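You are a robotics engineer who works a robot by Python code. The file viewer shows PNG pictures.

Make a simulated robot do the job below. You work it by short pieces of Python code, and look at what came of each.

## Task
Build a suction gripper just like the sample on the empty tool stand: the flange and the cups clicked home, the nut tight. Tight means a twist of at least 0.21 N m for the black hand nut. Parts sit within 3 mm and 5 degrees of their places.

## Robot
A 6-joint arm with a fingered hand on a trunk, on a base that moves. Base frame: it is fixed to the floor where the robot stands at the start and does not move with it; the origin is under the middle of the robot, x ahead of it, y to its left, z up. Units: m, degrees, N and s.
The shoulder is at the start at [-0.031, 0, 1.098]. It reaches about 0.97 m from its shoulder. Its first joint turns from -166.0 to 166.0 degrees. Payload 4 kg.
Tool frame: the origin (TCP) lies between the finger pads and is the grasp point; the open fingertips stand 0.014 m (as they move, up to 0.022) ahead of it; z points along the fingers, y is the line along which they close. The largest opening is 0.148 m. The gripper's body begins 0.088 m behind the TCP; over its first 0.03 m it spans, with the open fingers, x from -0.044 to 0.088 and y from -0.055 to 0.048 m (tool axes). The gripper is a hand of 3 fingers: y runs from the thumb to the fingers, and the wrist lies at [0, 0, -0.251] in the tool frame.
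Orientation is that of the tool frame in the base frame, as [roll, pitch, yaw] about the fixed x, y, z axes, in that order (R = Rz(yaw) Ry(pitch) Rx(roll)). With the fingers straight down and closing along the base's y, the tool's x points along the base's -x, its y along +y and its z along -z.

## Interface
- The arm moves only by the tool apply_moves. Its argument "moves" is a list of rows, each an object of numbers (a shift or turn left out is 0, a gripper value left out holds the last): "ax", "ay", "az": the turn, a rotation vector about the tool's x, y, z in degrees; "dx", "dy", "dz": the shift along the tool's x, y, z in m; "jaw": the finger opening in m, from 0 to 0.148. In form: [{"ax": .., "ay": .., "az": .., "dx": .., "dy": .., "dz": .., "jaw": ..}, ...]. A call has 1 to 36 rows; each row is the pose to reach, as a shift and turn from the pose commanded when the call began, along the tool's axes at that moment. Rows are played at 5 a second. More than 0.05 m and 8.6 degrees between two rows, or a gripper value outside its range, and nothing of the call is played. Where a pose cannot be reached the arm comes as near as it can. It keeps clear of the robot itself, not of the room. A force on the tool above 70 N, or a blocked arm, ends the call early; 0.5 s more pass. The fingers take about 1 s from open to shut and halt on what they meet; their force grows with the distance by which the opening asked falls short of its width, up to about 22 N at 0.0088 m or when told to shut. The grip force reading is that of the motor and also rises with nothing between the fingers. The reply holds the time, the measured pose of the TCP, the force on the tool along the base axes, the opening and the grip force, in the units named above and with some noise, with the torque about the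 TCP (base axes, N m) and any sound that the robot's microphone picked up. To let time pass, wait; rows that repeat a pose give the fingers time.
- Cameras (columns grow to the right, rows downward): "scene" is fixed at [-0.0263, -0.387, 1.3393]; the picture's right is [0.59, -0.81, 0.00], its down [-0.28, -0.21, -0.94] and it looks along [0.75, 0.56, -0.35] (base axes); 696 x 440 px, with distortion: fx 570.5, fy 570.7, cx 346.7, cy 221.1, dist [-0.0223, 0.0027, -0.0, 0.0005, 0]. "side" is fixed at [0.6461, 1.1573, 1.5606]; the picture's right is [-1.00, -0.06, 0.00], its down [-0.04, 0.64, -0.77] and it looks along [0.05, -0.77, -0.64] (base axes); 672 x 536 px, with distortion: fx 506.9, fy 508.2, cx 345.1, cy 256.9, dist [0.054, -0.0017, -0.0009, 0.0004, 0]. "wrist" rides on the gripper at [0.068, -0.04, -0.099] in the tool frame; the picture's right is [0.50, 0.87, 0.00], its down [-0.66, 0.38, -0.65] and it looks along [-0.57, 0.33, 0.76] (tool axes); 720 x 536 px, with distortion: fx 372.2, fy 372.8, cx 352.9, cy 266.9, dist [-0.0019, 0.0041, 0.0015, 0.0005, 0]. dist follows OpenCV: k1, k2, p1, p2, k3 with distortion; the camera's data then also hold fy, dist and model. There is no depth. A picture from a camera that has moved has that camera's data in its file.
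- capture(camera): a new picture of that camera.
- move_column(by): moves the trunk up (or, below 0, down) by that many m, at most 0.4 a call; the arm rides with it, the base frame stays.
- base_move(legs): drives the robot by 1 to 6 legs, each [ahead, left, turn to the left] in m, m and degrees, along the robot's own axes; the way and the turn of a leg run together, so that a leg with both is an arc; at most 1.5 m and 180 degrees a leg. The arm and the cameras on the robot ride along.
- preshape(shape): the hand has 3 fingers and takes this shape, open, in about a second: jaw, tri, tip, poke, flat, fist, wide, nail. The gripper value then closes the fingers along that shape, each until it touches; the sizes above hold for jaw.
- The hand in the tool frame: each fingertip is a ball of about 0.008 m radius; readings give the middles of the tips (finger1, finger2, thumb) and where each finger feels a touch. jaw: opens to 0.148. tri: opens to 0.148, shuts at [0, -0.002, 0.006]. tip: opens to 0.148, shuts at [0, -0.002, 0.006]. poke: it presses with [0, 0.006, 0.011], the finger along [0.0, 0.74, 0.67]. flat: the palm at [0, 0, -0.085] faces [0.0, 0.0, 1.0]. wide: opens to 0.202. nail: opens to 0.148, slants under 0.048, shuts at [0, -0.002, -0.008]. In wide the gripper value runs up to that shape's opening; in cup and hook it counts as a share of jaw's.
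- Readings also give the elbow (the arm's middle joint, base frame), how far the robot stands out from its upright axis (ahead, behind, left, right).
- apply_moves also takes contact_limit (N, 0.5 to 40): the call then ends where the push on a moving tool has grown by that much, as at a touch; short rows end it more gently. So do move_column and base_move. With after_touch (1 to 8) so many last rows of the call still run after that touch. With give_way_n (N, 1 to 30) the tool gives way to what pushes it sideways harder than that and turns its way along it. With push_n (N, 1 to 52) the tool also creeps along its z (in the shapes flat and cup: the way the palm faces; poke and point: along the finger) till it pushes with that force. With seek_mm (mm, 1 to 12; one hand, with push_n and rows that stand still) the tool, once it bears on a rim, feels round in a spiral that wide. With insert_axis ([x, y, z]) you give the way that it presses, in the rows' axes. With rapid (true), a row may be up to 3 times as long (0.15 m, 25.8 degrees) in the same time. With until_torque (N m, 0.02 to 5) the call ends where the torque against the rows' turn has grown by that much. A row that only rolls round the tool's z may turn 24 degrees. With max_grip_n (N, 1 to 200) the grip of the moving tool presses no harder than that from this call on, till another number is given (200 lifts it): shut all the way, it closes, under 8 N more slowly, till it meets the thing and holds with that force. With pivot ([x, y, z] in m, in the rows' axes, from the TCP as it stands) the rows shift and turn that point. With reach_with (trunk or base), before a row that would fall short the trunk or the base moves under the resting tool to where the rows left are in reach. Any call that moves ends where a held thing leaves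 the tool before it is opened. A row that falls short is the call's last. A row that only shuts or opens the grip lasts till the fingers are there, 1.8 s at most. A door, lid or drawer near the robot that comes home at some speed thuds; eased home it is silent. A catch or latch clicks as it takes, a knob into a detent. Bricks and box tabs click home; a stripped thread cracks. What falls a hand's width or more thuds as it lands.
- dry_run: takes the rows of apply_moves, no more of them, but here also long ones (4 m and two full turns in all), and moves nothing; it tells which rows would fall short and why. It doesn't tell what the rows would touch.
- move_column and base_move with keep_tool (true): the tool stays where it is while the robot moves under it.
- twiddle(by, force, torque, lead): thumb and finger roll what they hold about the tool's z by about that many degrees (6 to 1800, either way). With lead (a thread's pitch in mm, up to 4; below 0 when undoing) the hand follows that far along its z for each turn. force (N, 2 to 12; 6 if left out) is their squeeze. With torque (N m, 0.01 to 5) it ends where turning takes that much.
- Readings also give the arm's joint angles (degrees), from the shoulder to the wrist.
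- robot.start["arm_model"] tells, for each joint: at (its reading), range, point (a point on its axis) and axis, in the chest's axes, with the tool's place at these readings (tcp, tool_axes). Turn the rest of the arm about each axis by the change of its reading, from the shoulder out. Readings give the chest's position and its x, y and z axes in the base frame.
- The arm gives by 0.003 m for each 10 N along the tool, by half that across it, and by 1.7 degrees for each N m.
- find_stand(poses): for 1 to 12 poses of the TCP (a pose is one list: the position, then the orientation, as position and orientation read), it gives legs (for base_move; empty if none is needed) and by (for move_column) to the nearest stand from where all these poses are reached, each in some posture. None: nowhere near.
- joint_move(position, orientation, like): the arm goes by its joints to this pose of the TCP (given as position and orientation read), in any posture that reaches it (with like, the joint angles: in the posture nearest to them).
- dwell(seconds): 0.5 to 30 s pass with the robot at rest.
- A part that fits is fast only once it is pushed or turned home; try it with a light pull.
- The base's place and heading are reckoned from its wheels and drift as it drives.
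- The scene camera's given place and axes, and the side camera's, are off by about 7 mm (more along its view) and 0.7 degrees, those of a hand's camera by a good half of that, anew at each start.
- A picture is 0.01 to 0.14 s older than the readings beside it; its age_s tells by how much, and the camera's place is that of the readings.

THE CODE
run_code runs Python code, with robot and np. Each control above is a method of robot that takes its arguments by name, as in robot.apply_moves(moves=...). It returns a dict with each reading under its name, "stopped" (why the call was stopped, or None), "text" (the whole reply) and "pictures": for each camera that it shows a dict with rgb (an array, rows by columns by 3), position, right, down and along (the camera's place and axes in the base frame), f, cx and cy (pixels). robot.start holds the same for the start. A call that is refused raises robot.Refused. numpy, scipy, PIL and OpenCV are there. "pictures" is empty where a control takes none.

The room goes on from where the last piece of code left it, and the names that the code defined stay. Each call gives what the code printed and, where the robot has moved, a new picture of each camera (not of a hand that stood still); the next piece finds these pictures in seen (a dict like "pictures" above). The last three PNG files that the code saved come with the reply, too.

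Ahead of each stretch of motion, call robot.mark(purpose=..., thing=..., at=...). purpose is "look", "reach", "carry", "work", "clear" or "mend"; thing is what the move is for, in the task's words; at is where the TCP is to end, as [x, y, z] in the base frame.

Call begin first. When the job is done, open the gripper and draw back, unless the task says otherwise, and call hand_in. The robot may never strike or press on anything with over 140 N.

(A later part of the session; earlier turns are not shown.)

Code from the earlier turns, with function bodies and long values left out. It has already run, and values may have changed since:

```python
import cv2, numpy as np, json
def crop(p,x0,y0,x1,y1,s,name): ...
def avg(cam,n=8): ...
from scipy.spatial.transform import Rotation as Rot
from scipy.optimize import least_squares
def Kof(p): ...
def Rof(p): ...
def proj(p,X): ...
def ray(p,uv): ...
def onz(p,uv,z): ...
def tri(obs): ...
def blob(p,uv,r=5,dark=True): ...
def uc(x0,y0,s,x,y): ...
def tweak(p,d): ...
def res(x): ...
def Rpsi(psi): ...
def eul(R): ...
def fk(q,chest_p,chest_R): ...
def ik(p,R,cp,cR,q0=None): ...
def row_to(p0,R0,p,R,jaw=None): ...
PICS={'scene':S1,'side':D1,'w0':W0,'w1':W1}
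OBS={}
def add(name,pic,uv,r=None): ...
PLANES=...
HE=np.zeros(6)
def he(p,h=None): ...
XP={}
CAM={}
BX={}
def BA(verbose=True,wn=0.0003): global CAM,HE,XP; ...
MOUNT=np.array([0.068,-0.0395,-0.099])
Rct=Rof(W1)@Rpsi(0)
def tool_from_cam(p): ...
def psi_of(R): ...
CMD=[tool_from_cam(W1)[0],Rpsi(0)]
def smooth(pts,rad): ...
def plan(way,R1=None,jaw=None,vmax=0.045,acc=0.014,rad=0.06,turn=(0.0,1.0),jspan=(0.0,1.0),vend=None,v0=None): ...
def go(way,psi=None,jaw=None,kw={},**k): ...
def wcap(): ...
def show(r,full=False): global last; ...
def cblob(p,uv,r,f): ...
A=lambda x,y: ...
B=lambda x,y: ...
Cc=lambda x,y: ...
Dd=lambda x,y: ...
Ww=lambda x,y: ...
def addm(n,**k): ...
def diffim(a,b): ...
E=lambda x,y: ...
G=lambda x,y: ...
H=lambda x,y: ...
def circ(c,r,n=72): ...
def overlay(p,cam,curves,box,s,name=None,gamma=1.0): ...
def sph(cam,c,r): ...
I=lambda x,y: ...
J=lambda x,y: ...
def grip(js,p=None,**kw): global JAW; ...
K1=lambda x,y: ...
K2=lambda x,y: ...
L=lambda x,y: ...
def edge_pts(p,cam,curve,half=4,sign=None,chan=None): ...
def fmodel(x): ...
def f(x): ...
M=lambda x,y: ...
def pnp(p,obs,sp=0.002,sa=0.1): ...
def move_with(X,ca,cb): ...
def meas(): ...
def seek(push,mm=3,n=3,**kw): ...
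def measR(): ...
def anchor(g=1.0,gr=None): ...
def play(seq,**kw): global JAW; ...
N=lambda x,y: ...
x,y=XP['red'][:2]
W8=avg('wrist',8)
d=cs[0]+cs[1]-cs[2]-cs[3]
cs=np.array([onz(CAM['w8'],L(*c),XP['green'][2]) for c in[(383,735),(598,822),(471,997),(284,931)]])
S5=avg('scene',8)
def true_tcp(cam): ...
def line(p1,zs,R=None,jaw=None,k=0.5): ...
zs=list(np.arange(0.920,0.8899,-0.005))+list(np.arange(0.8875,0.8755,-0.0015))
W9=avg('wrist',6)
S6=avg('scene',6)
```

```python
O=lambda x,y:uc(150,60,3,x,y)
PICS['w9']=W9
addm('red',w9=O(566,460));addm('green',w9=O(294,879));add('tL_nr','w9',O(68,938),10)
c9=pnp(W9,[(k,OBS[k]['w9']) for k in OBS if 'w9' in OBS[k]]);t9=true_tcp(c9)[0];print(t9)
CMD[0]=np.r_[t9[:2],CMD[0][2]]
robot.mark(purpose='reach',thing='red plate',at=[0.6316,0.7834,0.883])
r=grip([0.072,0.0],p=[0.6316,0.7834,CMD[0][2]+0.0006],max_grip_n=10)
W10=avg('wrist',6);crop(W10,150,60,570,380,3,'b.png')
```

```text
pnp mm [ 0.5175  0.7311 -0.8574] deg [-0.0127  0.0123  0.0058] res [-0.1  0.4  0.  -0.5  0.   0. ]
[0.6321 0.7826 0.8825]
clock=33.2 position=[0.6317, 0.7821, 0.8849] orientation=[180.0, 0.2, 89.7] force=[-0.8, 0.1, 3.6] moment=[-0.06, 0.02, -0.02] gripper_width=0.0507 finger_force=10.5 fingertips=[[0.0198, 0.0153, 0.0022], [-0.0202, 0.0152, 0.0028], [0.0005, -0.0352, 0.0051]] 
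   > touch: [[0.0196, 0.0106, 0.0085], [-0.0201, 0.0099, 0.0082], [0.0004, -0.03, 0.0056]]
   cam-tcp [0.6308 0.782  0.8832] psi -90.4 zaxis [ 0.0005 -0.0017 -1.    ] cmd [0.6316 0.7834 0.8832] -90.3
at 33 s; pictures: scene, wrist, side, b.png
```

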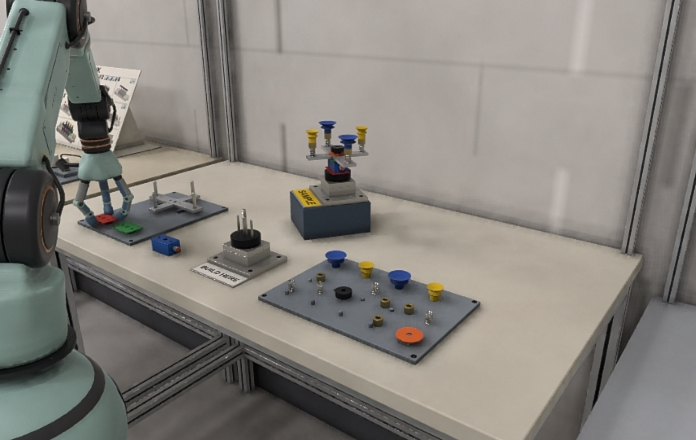

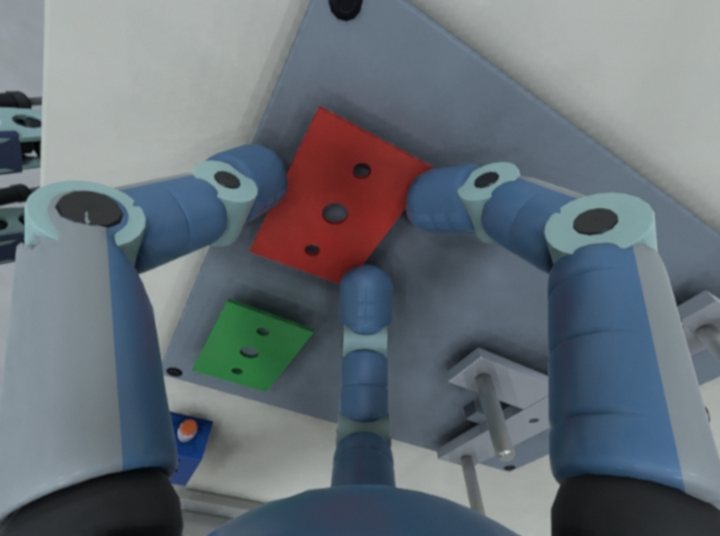

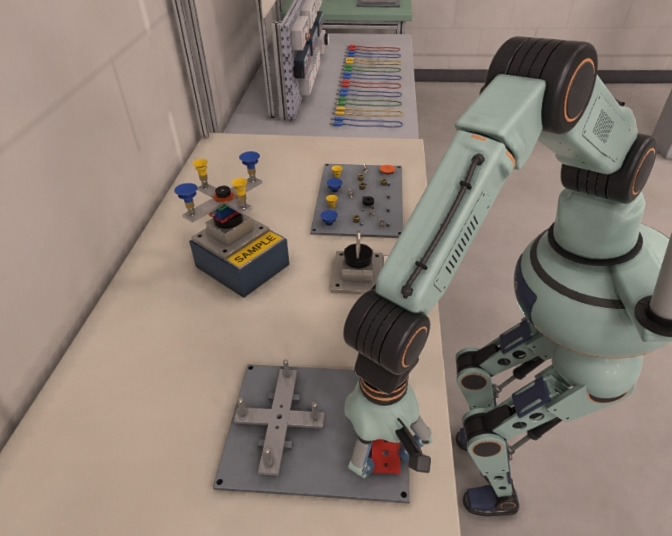

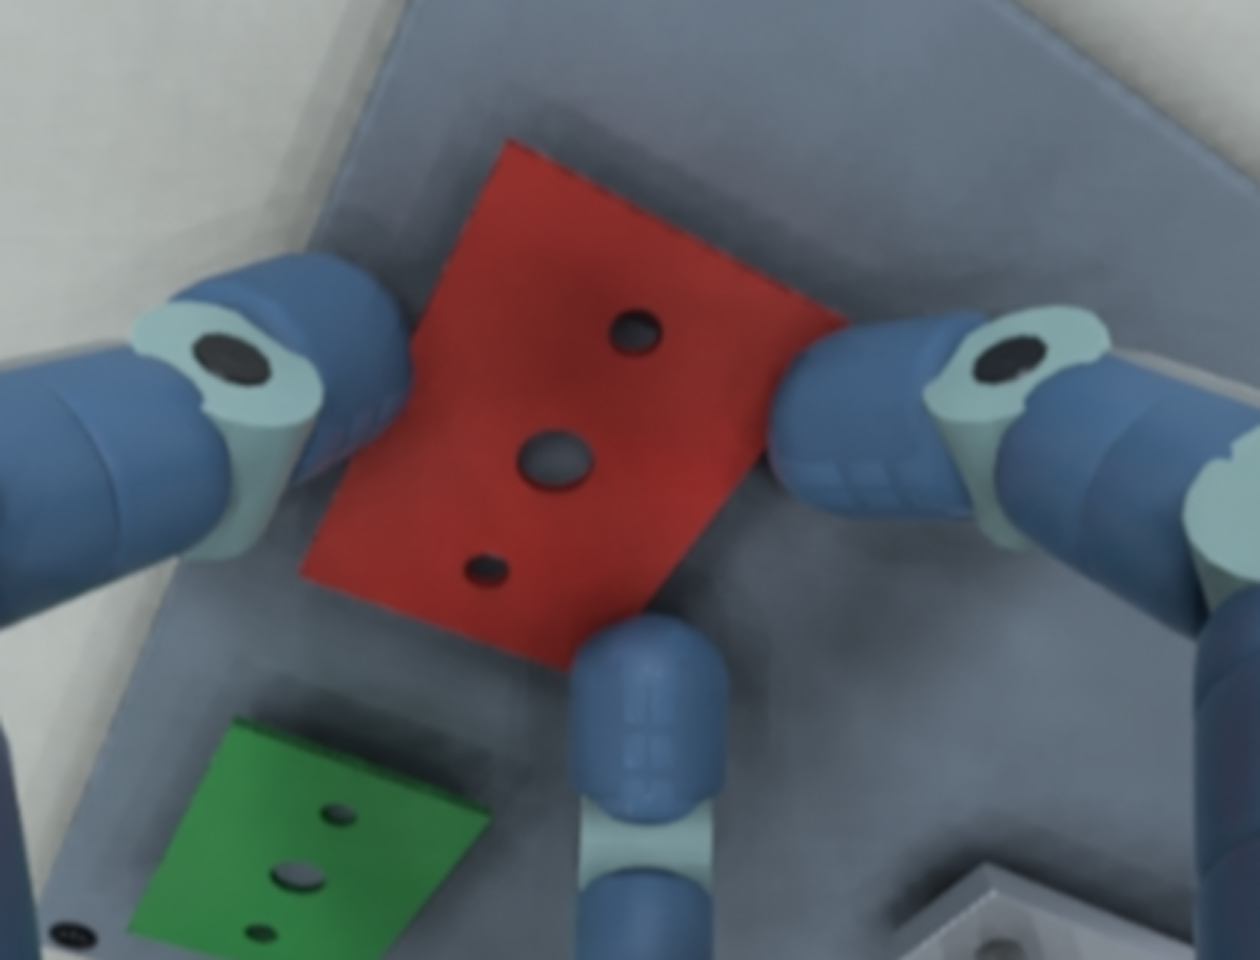

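```python
robot.mark(purpose='mend',thing='red plate',at=[0.6225,0.7864,0.8826])
r=grip([0.08])
p=CMD[0].copy();q=np.array([0.6225,0.7864,0.8828])
seq=[]
for t in(0.1,0.3,0.55,0.8,1.0):
    seq.append((p+(q-p)*t+[0,0,0.003*np.sin(np.pi*t)**0.5],Rpsi(-90.3+30*t),None))
r=play(seq)
W11=avg('wrist',6);crop(W11,150,40,570,380,3,'b.png')
```

```text
clock=35.1 position=[0.6296, 0.7821, 0.8858] orientation=[-179.9, 0.3, 89.7] force=[-0.5, 0.4, -1.7] moment=[-0.01, -0.04, 0.02] gripper_width=0.0805 finger_force=0.1 fingertips=[[0.0423, 0.0241, 0.0056], [-0.042, 0.0242, 0.006], [0.0003, -0.0476, 0.0059]] 
   > mean force: [-0.05, -0.12, 0.43]
   cam-tcp [0.6302 0.7816 0.8855] psi -90.37 zaxis [-0.0016 -0.0026 -1.    ] cmd [0.6316 0.7834 0.8832] -90.3
clock=36.5 position=[0.6215, 0.786, 0.8843] orientation=[-180.0, 0.2, 119.6] force=[0.4, 0.0, -0.6] moment=[-0.02, 0.0, 0.0] gripper_width=0.0798 finger_force=0.2 fingertips=[[0.0423, 0.0241, 0.0056], [-0.042, 0.0242, 0.006], [0.0003, -0.0476, 0.0059]] 
   cam-tcp [0.6217 0.7873 0.8824] psi -60.36 zaxis [ 0.0009 -0.0013 -1.    ] cmd [0.6225 0.7864 0.8828] -60.3
at 37 s; pictures: scene, wrist, side, b.png
```

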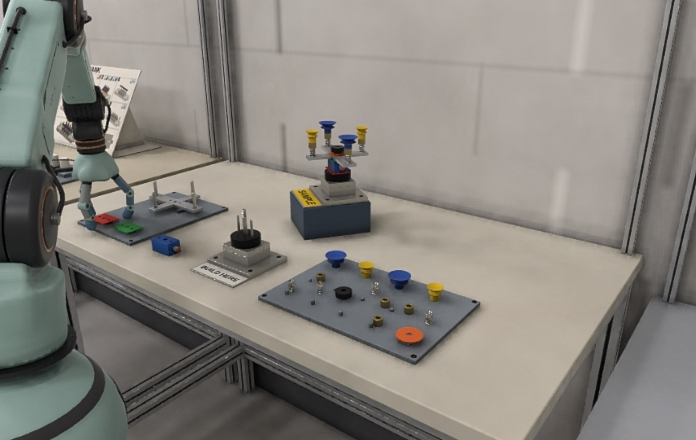

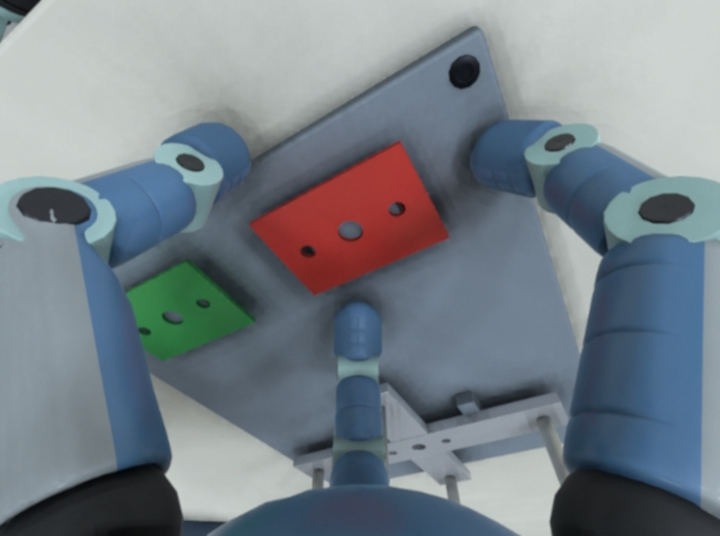

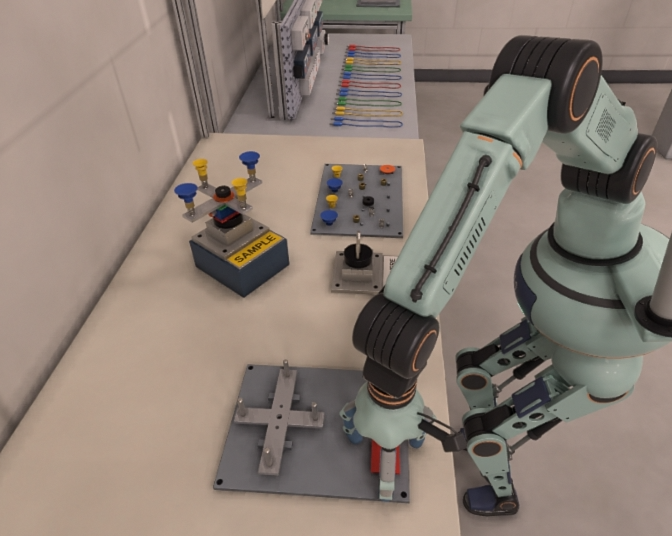

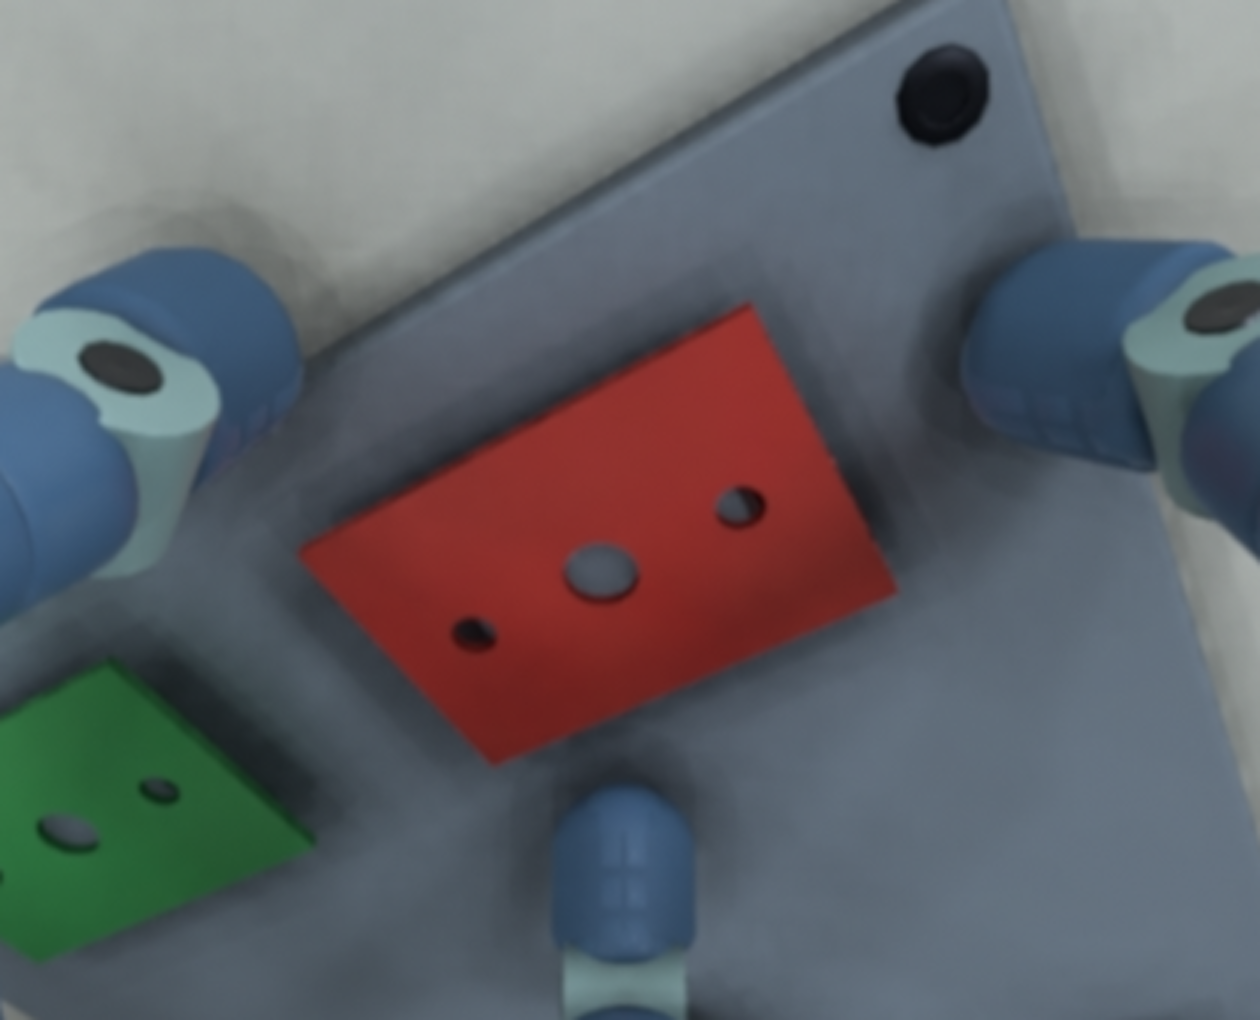

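```python
def seg(a,b,n=12,m=0.08): return np.array(a,float)+np.outer(np.linspace(m,1-m,n),np.array(b,float)-a)
def rect(w,l,z=0,n=14):
    c=[[w/2,-l/2,z],[w/2,l/2,z],[-w/2,l/2,z],[-w/2,-l/2,z]];return [seg(c[i],c[(i+1)%4],n) for i in range(4)]
def posed(x,c): 
    R=Rot.from_rotvec([x[4],x[5],0]).as_matrix()@Rot.from_euler('z',x[3]).as_matrix();return c@R.T+x[:3]
def fit(views,curves,x0,sig,halves=(6,3,2),minst=8,verbose=True):
    # views: list of (pic,cam,chan); curves: list of (points,sign)
    x=np.array(x0,float);x0=x.copy()
    for half in halves:
        data=[]
        for p,cam,chan in views:
            for c,sign in curves:
                X=posed(x,c);e,st=edge_pts(p,cam,X,half,sign,chan);uv=proj(cam,X)
                t=np.gradient(uv,axis=0);t/=np.linalg.norm(t,axis=1)[:,None];n=np.c_[t[:,1],-t[:,0]]
                h,w=p['rgb'].shape[:2];ok=(st>minst)&(np.abs(((e-uv)*n).sum(1))<half-0.3)&(uv[:,0]>3)&(uv[:,1]>3)&(uv[:,0]<w-3)&(uv[:,1]<h-3)
                if ok.sum()>1:data.append((cam,c[ok],e[ok],n[ok]))
        f=lambda x:np.concatenate([((proj(cam,posed(x,c))-e)*n).sum(1)/0.5 for cam,c,e,n in data]+[(x-x0)/sig])
        s=least_squares(f,x,loss='cauchy',x_scale=np.array([1e-3]*3+[0.03]*3));x=s.x
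    rr=s.fun[:-6]*0.5
    if verbose:print('fit',x[:3],'deg',np.round(np.degrees(x[3:]),2),'n',len(rr),'med',round(np.median(np.abs(rr)),2),'mean',round(np.median(rr),2))
    return x
RED=lambda r,g,b:r-(g+b)/2
GRN=lambda r,g,b:g-(r+b)/2
BLU=lambda r,g,b:b-(r+g)/2
PL=[(c,None) for c in rect(0.040,0.058)]+[(circ([0,0,0],0.0047,16),None),(circ([0,0.018,0],0.003,10),None),(circ([0,-0.018,0],0.003,10),None)]
PICS['w11']=W11;Q=lambda x,y:uc(150,40,3,x,y)
add('tL_nl','w11',Q(943,95),22);addm('green',w11=Q(69,833));add('cross','w11',(418.5,447),7);add('cr_h2','w11',(446,441),5)
BA(False,wn=0.0007)
t,Rt=true_tcp(CAM['w11']);print(t,psi_of(Rt))
sig=np.r_[0.005,0.005,0.0003,0.1,0.002,0.002]
x=fit([(W11,CAM['w11'],RED)],PL,[0.6222,0.7835,XP['red'][2],0,0,0],sig)
overlay(W11,CAM['w11'],[posed(x,c) for c,_ in PL],(230,120,470,310),5,'a.png');print(XP['red'])
```

```text
cost 49.1 HE mm [-2.3558  4.3866  1.5924] deg [-0.1352 -0.2734 -0.0122] sd [0.6628 2.4255 2.7138] [0.0614 0.0726 0.0604]
f_stud [ 0.7071 -0.1024  0.9388] [0.8 0.8 3.6] {'scene': array([ 0.2, -1.1])}
seam_nl [0.6676 0.4162 0.8987] [0.6 0.6 3.6] {'w1': array([ 0.6, -0.8])}
[0.6214 0.7873 0.8832] -60.37881664394366
fit [0.6201 0.7832 0.8779] deg [ 0.12  0.04 -1.08] n 92 med 0.19 mean -0.06
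[0.6222 0.7833 0.8771]
at 37 s; pictures: a.png
```

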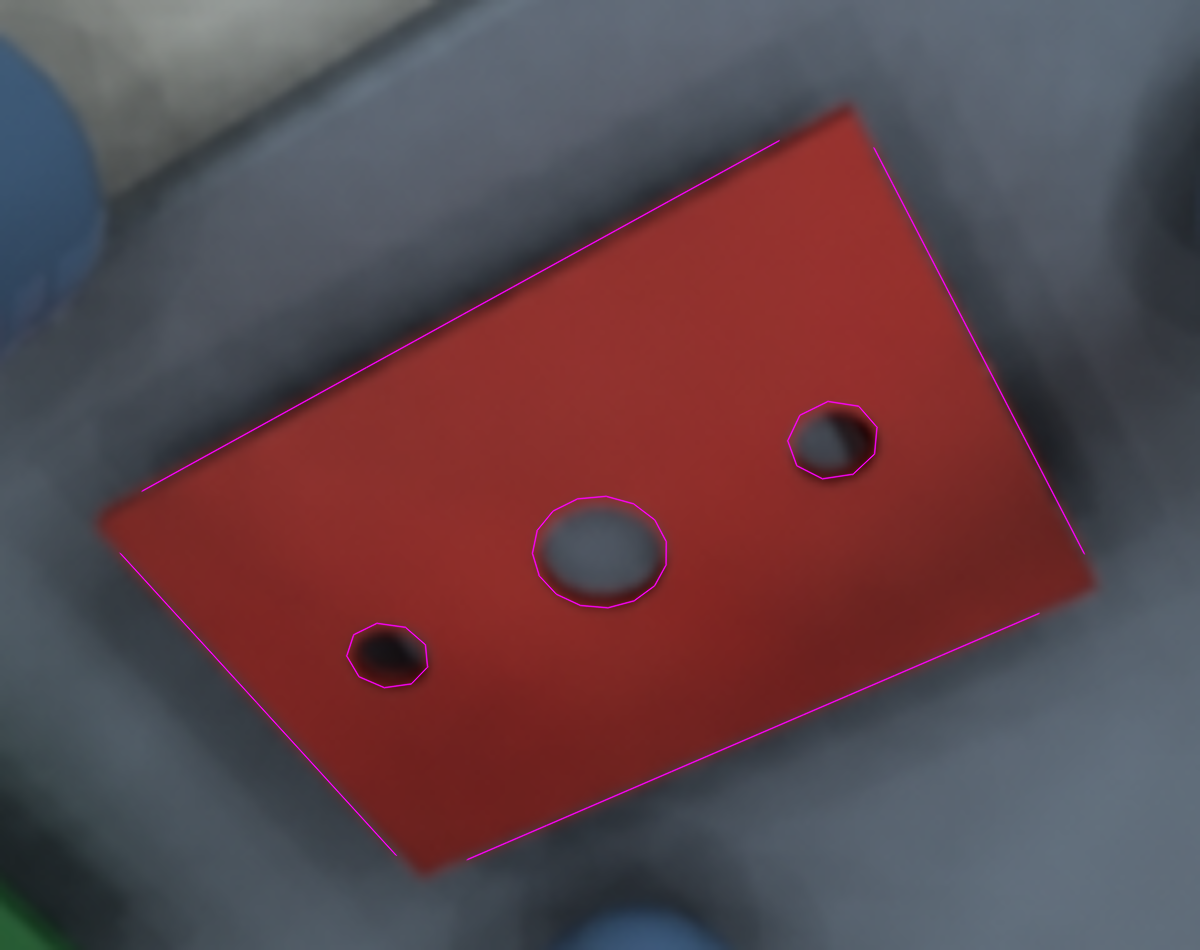

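```python
CMD[0]=np.array([0.6215,0.7871,0.8832])
r=grip([0.06,0.0],p=[0.621,0.7862,0.8825],max_grip_n=6)
W12=avg('wrist',6);crop(W12,150,60,570,380,3,'b.png')
```

```text
clock=38.4 position=[0.6223, 0.7844, 0.8819] orientation=[179.9, 0.1, 119.4] force=[0.4, 0.3, 0.6] moment=[0.0, 0.04, 0.0] gripper_width=0.0441 finger_force=5.9 fingertips=[[0.0271, 0.0157, 0.0058], [-0.0261, 0.0158, 0.0058], [-0.0001, -0.0292, 0.0062]] 
   > touch: [[0.0219, 0.0129, 0.0063], [-0.024, 0.0108, 0.006], [-0.0025, -0.0242, 0.0059]]
   cam-tcp [0.6204 0.7848 0.8823] psi -60.66 zaxis [ 0.0008 -0.0031 -1.    ] cmd [0.621  0.7862 0.8825] -60.3
at 38 s; pictures: scene, wrist, side, b.png
```

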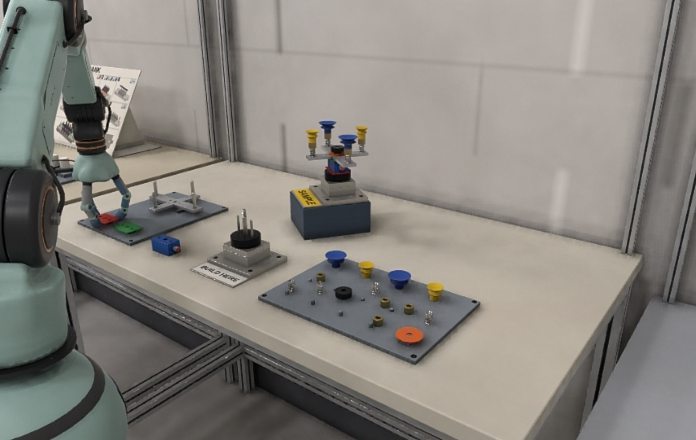

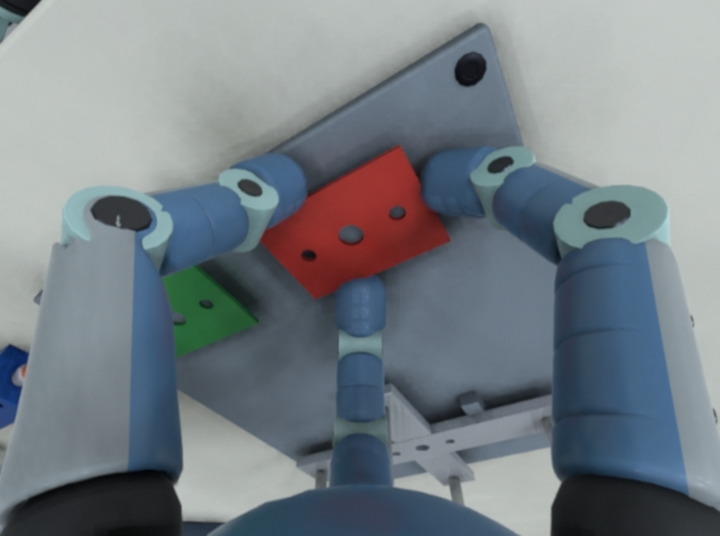

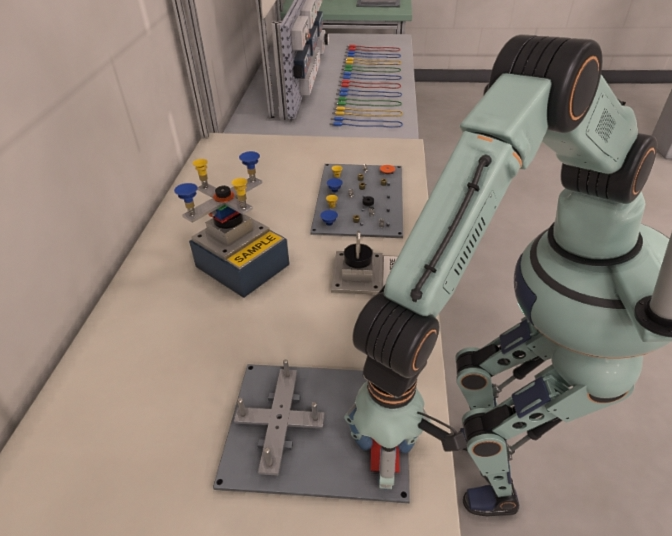

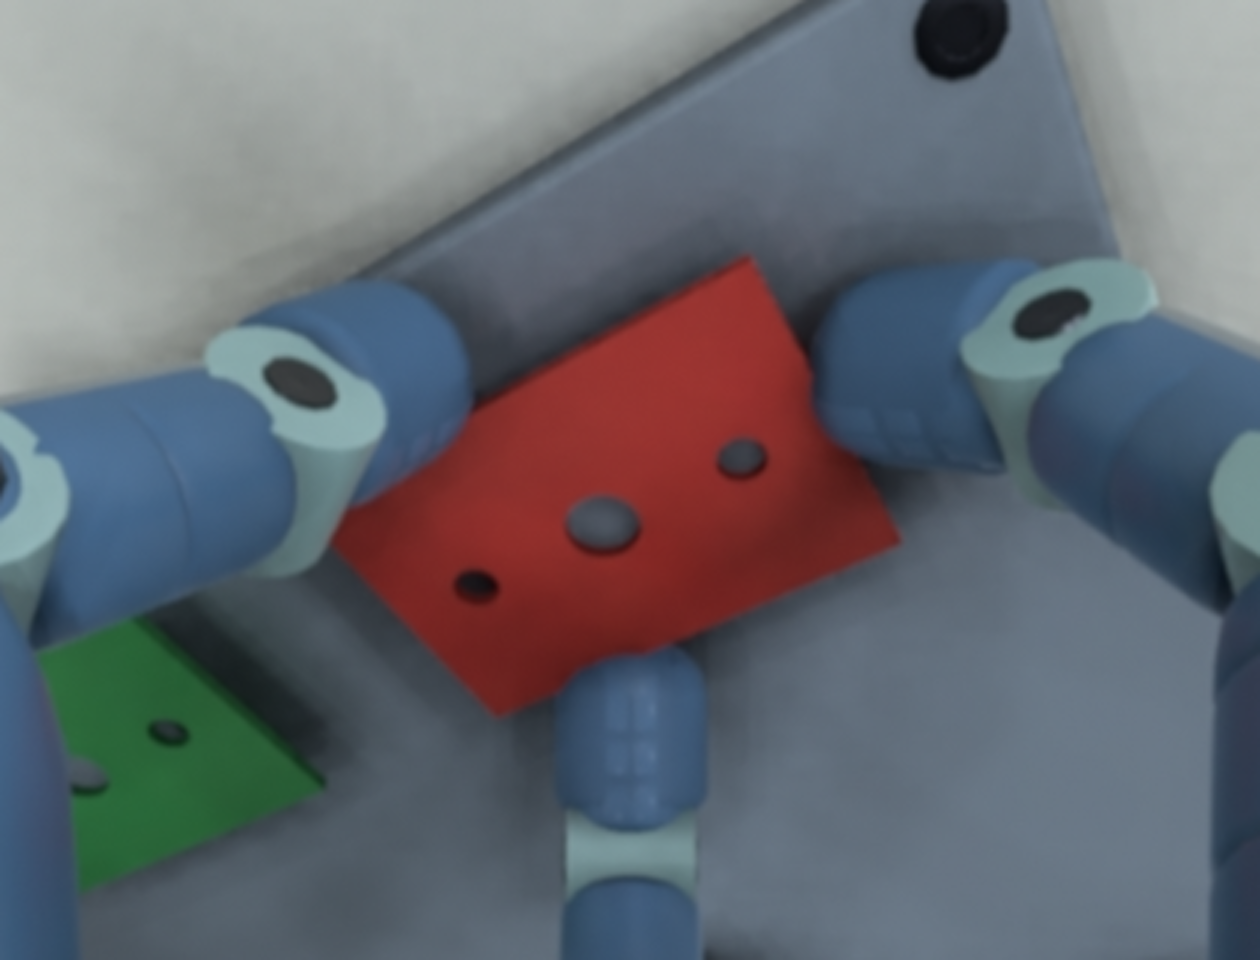

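```python
ST=np.mean([XP[k] for k in('st_nl','st_nr','st_fr','st_fl')],0);print(ST)
robot.mark(purpose='carry',thing='red plate',at=[ST[0],ST[1]+0.003,0.928])
r=go([[0.621,0.7862,0.96],[ST[0]-0.01,ST[1]+0.07,1.02],[ST[0],ST[1]+0.003,1.02],[ST[0],ST[1]+0.003,0.984]],rad=0.05)
W13=avg('wrist',8);PICS['w13']=W13;crop(W13,120,0,600,400,3,'a.png')
S7=avg('scene',6);crop(S7,200,160,290,285,9,'b.png')
```

```text
[0.6789 0.3824 0.8698]
clock=41.6 position=[0.6792, 0.3833, 0.9839] orientation=[-179.8, 0.2, 119.5] force=[-0.2, 0.8, 1.1] moment=[0.01, 0.01, -0.04] gripper_width=0.0438 finger_force=6.0 fingertips=[[0.0269, 0.0155, 0.0058], [-0.0265, 0.0149, 0.0061], [-0.0001, -0.0292, 0.0062]] 
   > touch: [[0.0199, 0.0119, 0.0057], [-0.0235, 0.0101, 0.0065], [-0.0028, -0.0236, 0.006]]
   cam-tcp [0.679  0.3834 0.9834] psi -60.66 zaxis [-0.     -0.0037 -1.    ] cmd [0.6789 0.3854 0.984 ] -60.3
at 42 s; pictures: scene, wrist, side, a.png, b.png
```

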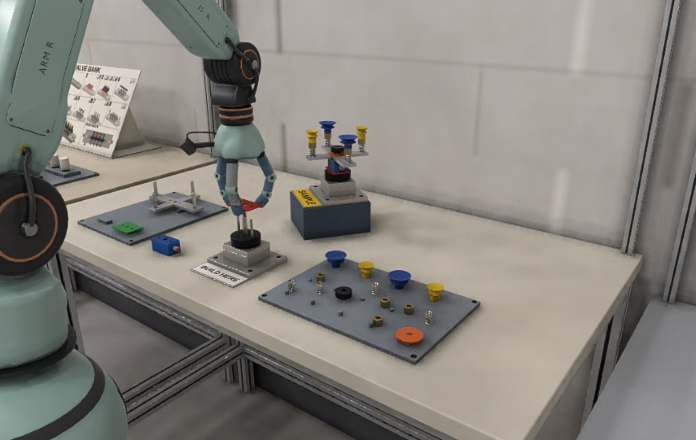

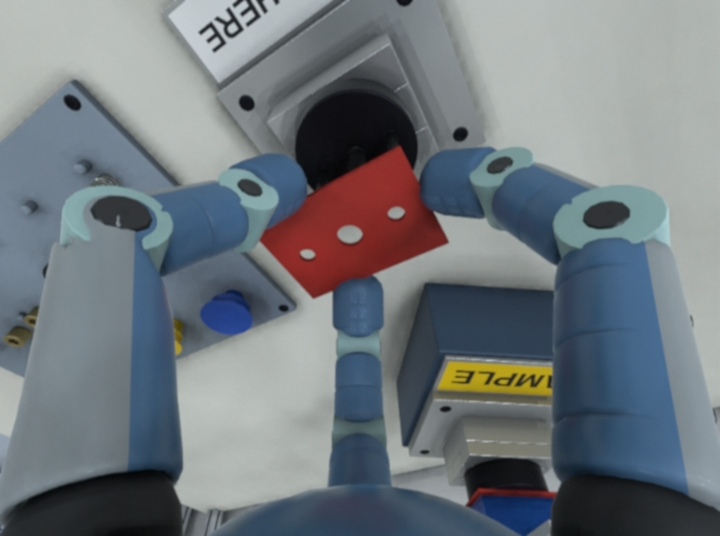

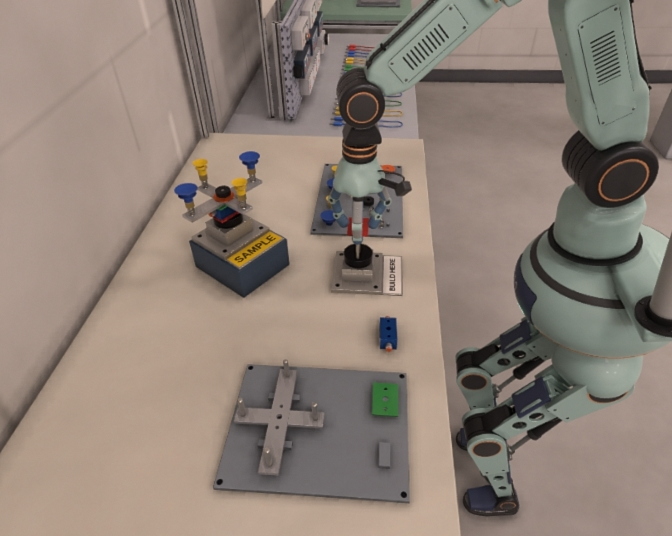

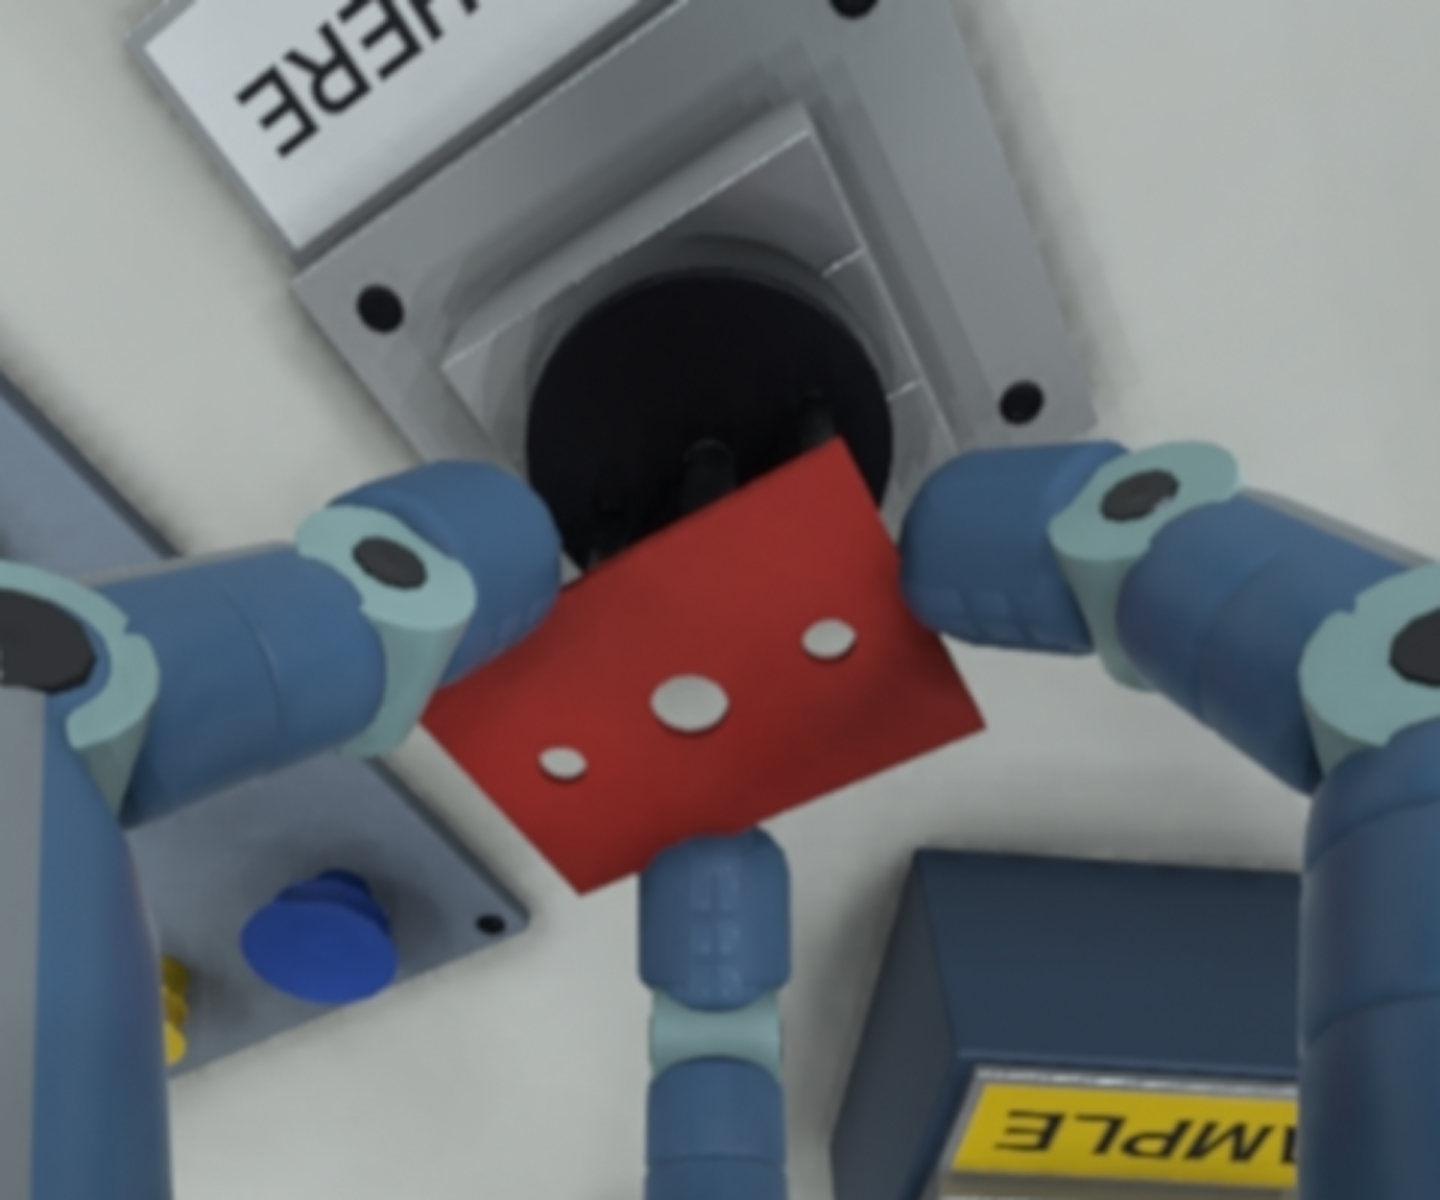

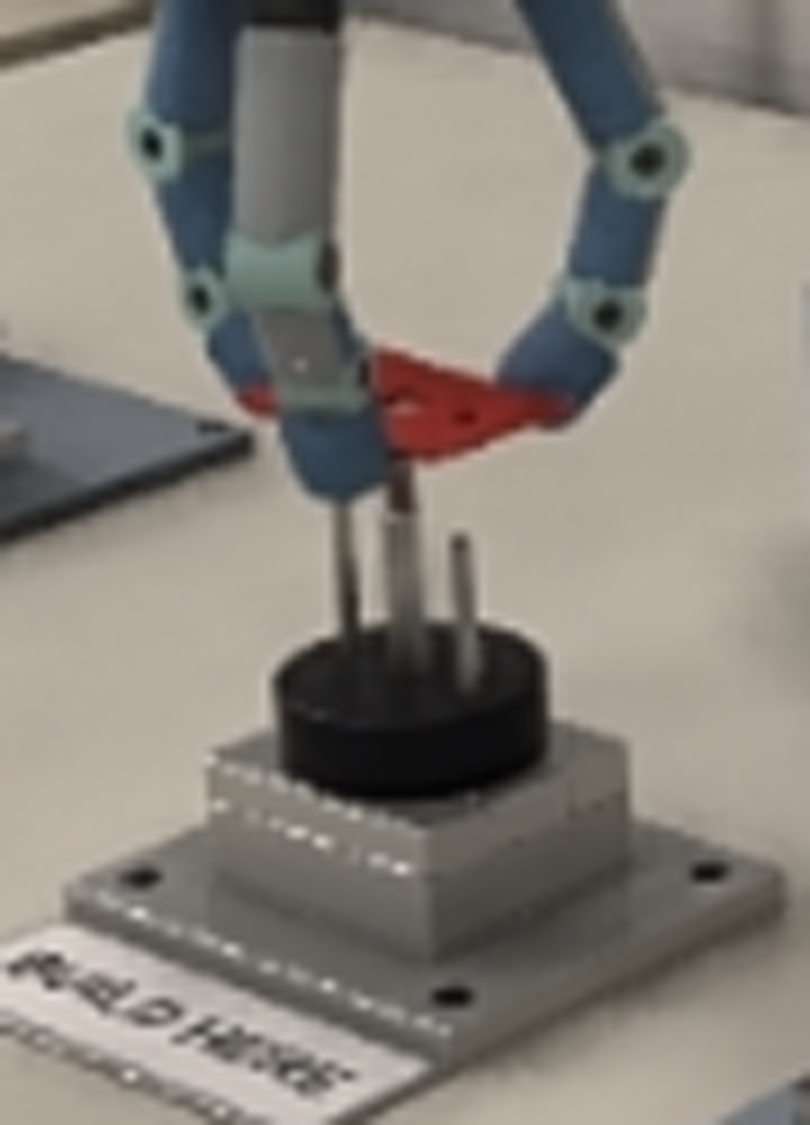

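```python
SCREWS=['st_nl','st_nr','st_fr','st_fl','tR_nl','tR_nr','tR_fr','tR_fl','tL_nl','tL_nr','tL_fr','tL_fl','sa_nr','sa_nl']
def find_screws(p,cam=None,tol=7):
    cam=he(p) if cam is None else cam;out=[]
    g=p['rgb'].astype(float).mean(2);h,w=g.shape
    for k in SCREWS:
        if ((XP[k]-cam['position'])@cam['along'])<0.03: continue
        uv=proj(cam,XP[k]);rim=proj(cam,circ(XP[k],0.0038,24));rad=np.abs(rim-uv).max()
        if rim.min()<1.5 or rim[:,0].max()>w-2.5 or rim[:,1].max()>h-2.5: continue
        area=cv2.contourArea(rim.astype(np.float32));R=int(rad+tol);u,v=int(uv[0]),int(uv[1])
        x0,y0=max(u-R,0),max(v-R,0);win=g[y0:v+R+1,x0:u+R+1]
        bg=np.percentile(win,65);lo=win.min()
        if lo>45 or bg<65: continue
        thr=(bg+lo)/2;n,lab,stt,cen=cv2.connectedComponentsWithStats((win<thr).astype(np.uint8))
        l=lab.flat[np.argmin(win)];a=stt[l,4]
        if stt[l,0]==0 or stt[l,1]==0 or stt[l,0]+stt[l,2]==win.shape[1] or stt[l,1]+stt[l,3]==win.shape[0]: continue
        if not 0.7<a/area<1.45: continue
        m=cv2.dilate((lab==l).astype(np.uint8),np.ones((3,3)))*np.clip((thr+0.2*(bg-lo)-win)/(0.4*(bg-lo)),0,1)
        yy,xx=np.mgrid[:win.shape[0],:win.shape[1]];c=np.array([(m*xx).sum(),(m*yy).sum()])/m.sum()+[x0,y0]
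        c-=rim[:-1].mean(0)-uv
        out.append((k,c))
    return out
o=find_screws(W13);print(o)
for k,c in o: add(k,'w13',c)
addm('blk_nl',w13=L(808,131));addm('blk_nr',w13=L(443,366),side=Dd(438,805),scene=K2(885,420));PLANES[-1].append('blk_nr')
BA(False,wn=0.0007);cam=CAM['w13'];print(BX['w13'][:3]*1e3,np.degrees(BX['w13'][3:]))
ST=np.mean([XP[k] for k in('st_nl','st_nr','st_fr','st_fl')],0);print(ST)
def box_sil(w,l,th,camo,n=14):
    out=[]
    for c,nr in zip(rect(w,l,0,n),[(1,0),(0,1),(-1,0),(0,-1)]):
        out.append((c-[0,0,th if (camo[:2]-c.mean(0)[:2])@nr>0 else 0],None))
    return out
def arc(c,r,a0,a1,n=12):
    t=np.radians(np.linspace(a0,a1,n));return np.array(c)+r*np.c_[np.cos(t),np.sin(t),0*t]
def hole_sil(c,r,th,camo,n=8):
    az=np.degrees(np.arctan2(camo[1]-c[1],camo[0]-c[0]))
    return [(arc(c,r,az-65,az+65,n),None),(arc(np.array(c)-[0,0,th],r,az+125,az+235,n),None)]
def plate_model(cam,c,th=0.0015,rc=0.0047,rd=0.003):
    co=cam['position']-c
    return box_sil(0.04,0.058,th,co)+hole_sil([0,0,0],rc,th,co)+hole_sil([0,0.018,0],rd,th,co,6)+hole_sil([0,-0.018,0],rd,th,co,6)
t,Rt=true_tcp(cam);print('tcp',t,psi_of(Rt))
c0=onz(cam,L(689,702),t[2]-0.0052)
for th in(0.001,0.0015,0.002):
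    m=plate_model(cam,c0,th);x=fit([(W13,cam,RED)],m,np.r_[c0,0,0,0],np.r_[0.005,0.005,0.001,0.1,0.03,0.03])
m=plate_model(cam,c0);x=fit([(W13,cam,RED)],m,np.r_[c0,0,0,0],np.r_[0.005,0.005,0.001,0.1,0.03,0.03])
fm=[(arc([0,0,0],0.029,45,110,14),None),(arc([0,0,0],0.029,190,255,14),None),(arc([0,0,-0.017],0.029,125,175,12),None)]
xf=fit([(W13,cam,None)],fm,[ST[0],ST[1],0.9157,0,0,0],np.r_[0.003,0.003,0.0003,1e-4,1e-4,1e-4])
pins=[circ(posed(xf,np.array([0,y,0])),r) for y,r in((0,0.004),(0.018,0.0025),(-0.018,0.0025))]
overlay(W13,cam,[posed(x,c) for c,_ in m]+[posed(xf,c) for c,_ in fm]+pins,(240,70,470,310),5,'a.png',0.6)
```

```text
[('st_nr', array([246.3384, 102.6861])), ('st_fl', array([459.9548, 134.0434])), ('tR_nl', array([ 72.0157, 102.3183])), ('tR_fl', array([283.0729, 307.7926])), ('sa_nr', array([445.1663, 408.6344]))]
cost 55.5 HE mm [-2.2588  4.4339  1.5941] deg [-0.134  -0.2662 -0.0135] sd [0.6406 2.4241 2.7131] [0.059  0.0694 0.0586]
f_stud [ 0.7071 -0.1025  0.9388] [0.8 0.8 3.6] {'scene': array([ 0.2, -1.1])}
seam_nl [0.6677 0.4161 0.8987] [0.6 0.6 3.6] {'w1': array([ 0.6, -0.8])}
blk_nr [0.6491 0.349  0.8987] [0.6 0.6 3.6] {'scene': array([ 0.1, -1.1])}
[ 0.0958  0.957  -0.2005] [0.0181 0.0024 0.038 ]
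[0.6789 0.3823 0.8699]
tcp [0.6792 0.3844 0.9832] -60.626228273584005
fit [0.6796 0.3792 0.9782] deg [-0.67  0.26  0.01] n 87 med 0.19 mean -0.08
fit [0.6798 0.3791 0.9781] deg [-0.66  0.17  0.13] n 87 med 0.17 mean -0.07
fit [0.68   0.379  0.9779] deg [-0.61  0.14 -0.  ] n 87 med 0.22 mean -0.01
fit [0.6798 0.3791 0.9781] deg [-0.66  0.17  0.13] n 87 med 0.17 mean -0.07
fit [0.6794 0.382  0.9147] deg [0. 0. 0.] n 35 med 0.15 mean -0.0
at 42 s; pictures: a.png
```

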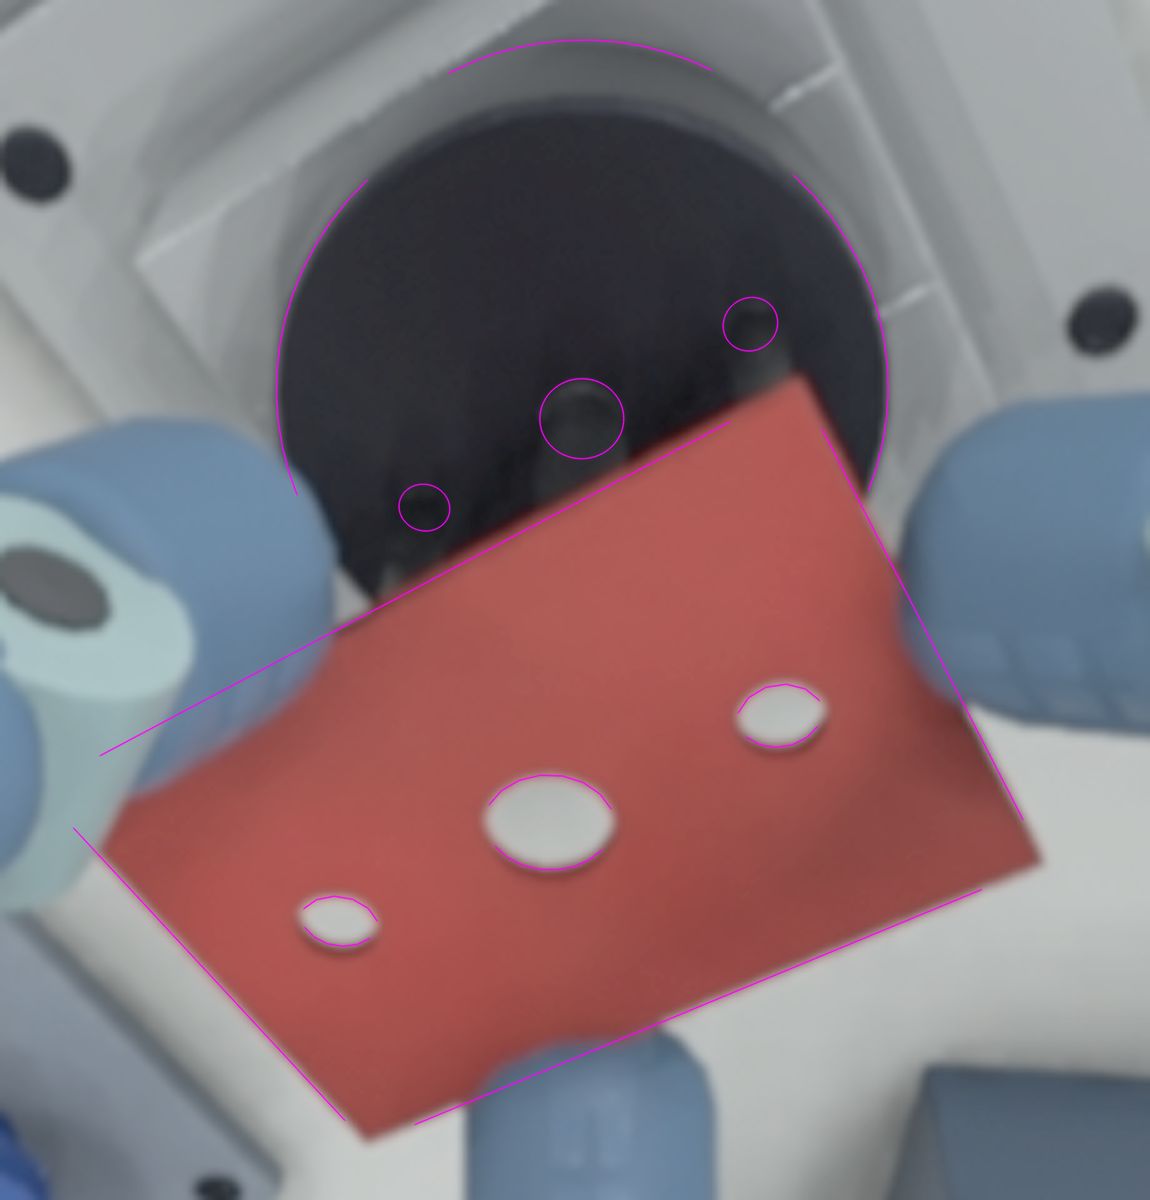

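```python
CMD[0]=t.copy();CMD[1]=Rt.copy()
STUD=np.array([0.6792,0.3821])
def descend(xy,zs,dpsi=0.0,R=None,n_lat=2,**kw):
    p0,R0=CMD;R=(Rot.from_euler('z',dpsi,degrees=True).as_matrix()@R0) if R is None else R
    rv=Rot.from_matrix(R0.T@R).as_rotvec();seq=[]
    for i,z in enumerate(zs):
        u=min(1,(i+1)/n_lat);seq.append((np.r_[p0[:2]+(np.array(xy)-p0[:2])*u,z],R0@Rot.from_rotvec(rv*u).as_matrix(),None))
    return play(seq,**kw)
xy=t[:2]+STUD-x[:2]
r=descend(xy,[0.982,0.979,0.9765,0.9745,0.9725,0.970,0.966,0.962,0.9585,0.9565,0.9545,0.951,0.946,0.941,0.936,0.932,0.929,0.927,0.925,0.923],dpsi=0.2,contact_limit=2.5)
W14=avg('wrist',6);crop(W14,150,60,570,400,3,'a.png')
S7=avg('scene',6);crop(S7,200,190,290,285,10,'b.png')
```

```text
clock=45.7 position=[0.6792, 0.387, 0.9325] orientation=[-180.0, 0.2, 120.0] force=[-0.1, 0.4, 0.6] moment=[-0.02, -0.06, 0.01] gripper_width=0.0445 finger_force=6.7 fingertips=[[0.0272, 0.014, 0.0054], [-0.0277, 0.0155, 0.0053], [-0.0001, -0.0292, 0.0062]] 
   > touch: [[0.0201, 0.0118, 0.0043], [-0.0242, 0.0107, 0.0059], [-0.003, -0.0244, 0.0062]]
   > stopped in row 18: the force on the tool changed by as much as was asked; the commanded pose now lies on the row's line, as far along as the tool got
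   STOPPED stopped in row 18: the force on the tool changed by as much as was asked; the commanded pose now lies on the row's line, as far along as the tool got
   cam-tcp [0.6777 0.3879 0.9317] psi -60.04 zaxis [ 0.001  -0.0027 -1.    ] cmd [0.6785 0.3874 0.9321] -60.43
at 46 s; pictures: scene, wrist, side, a.png, b.png
```

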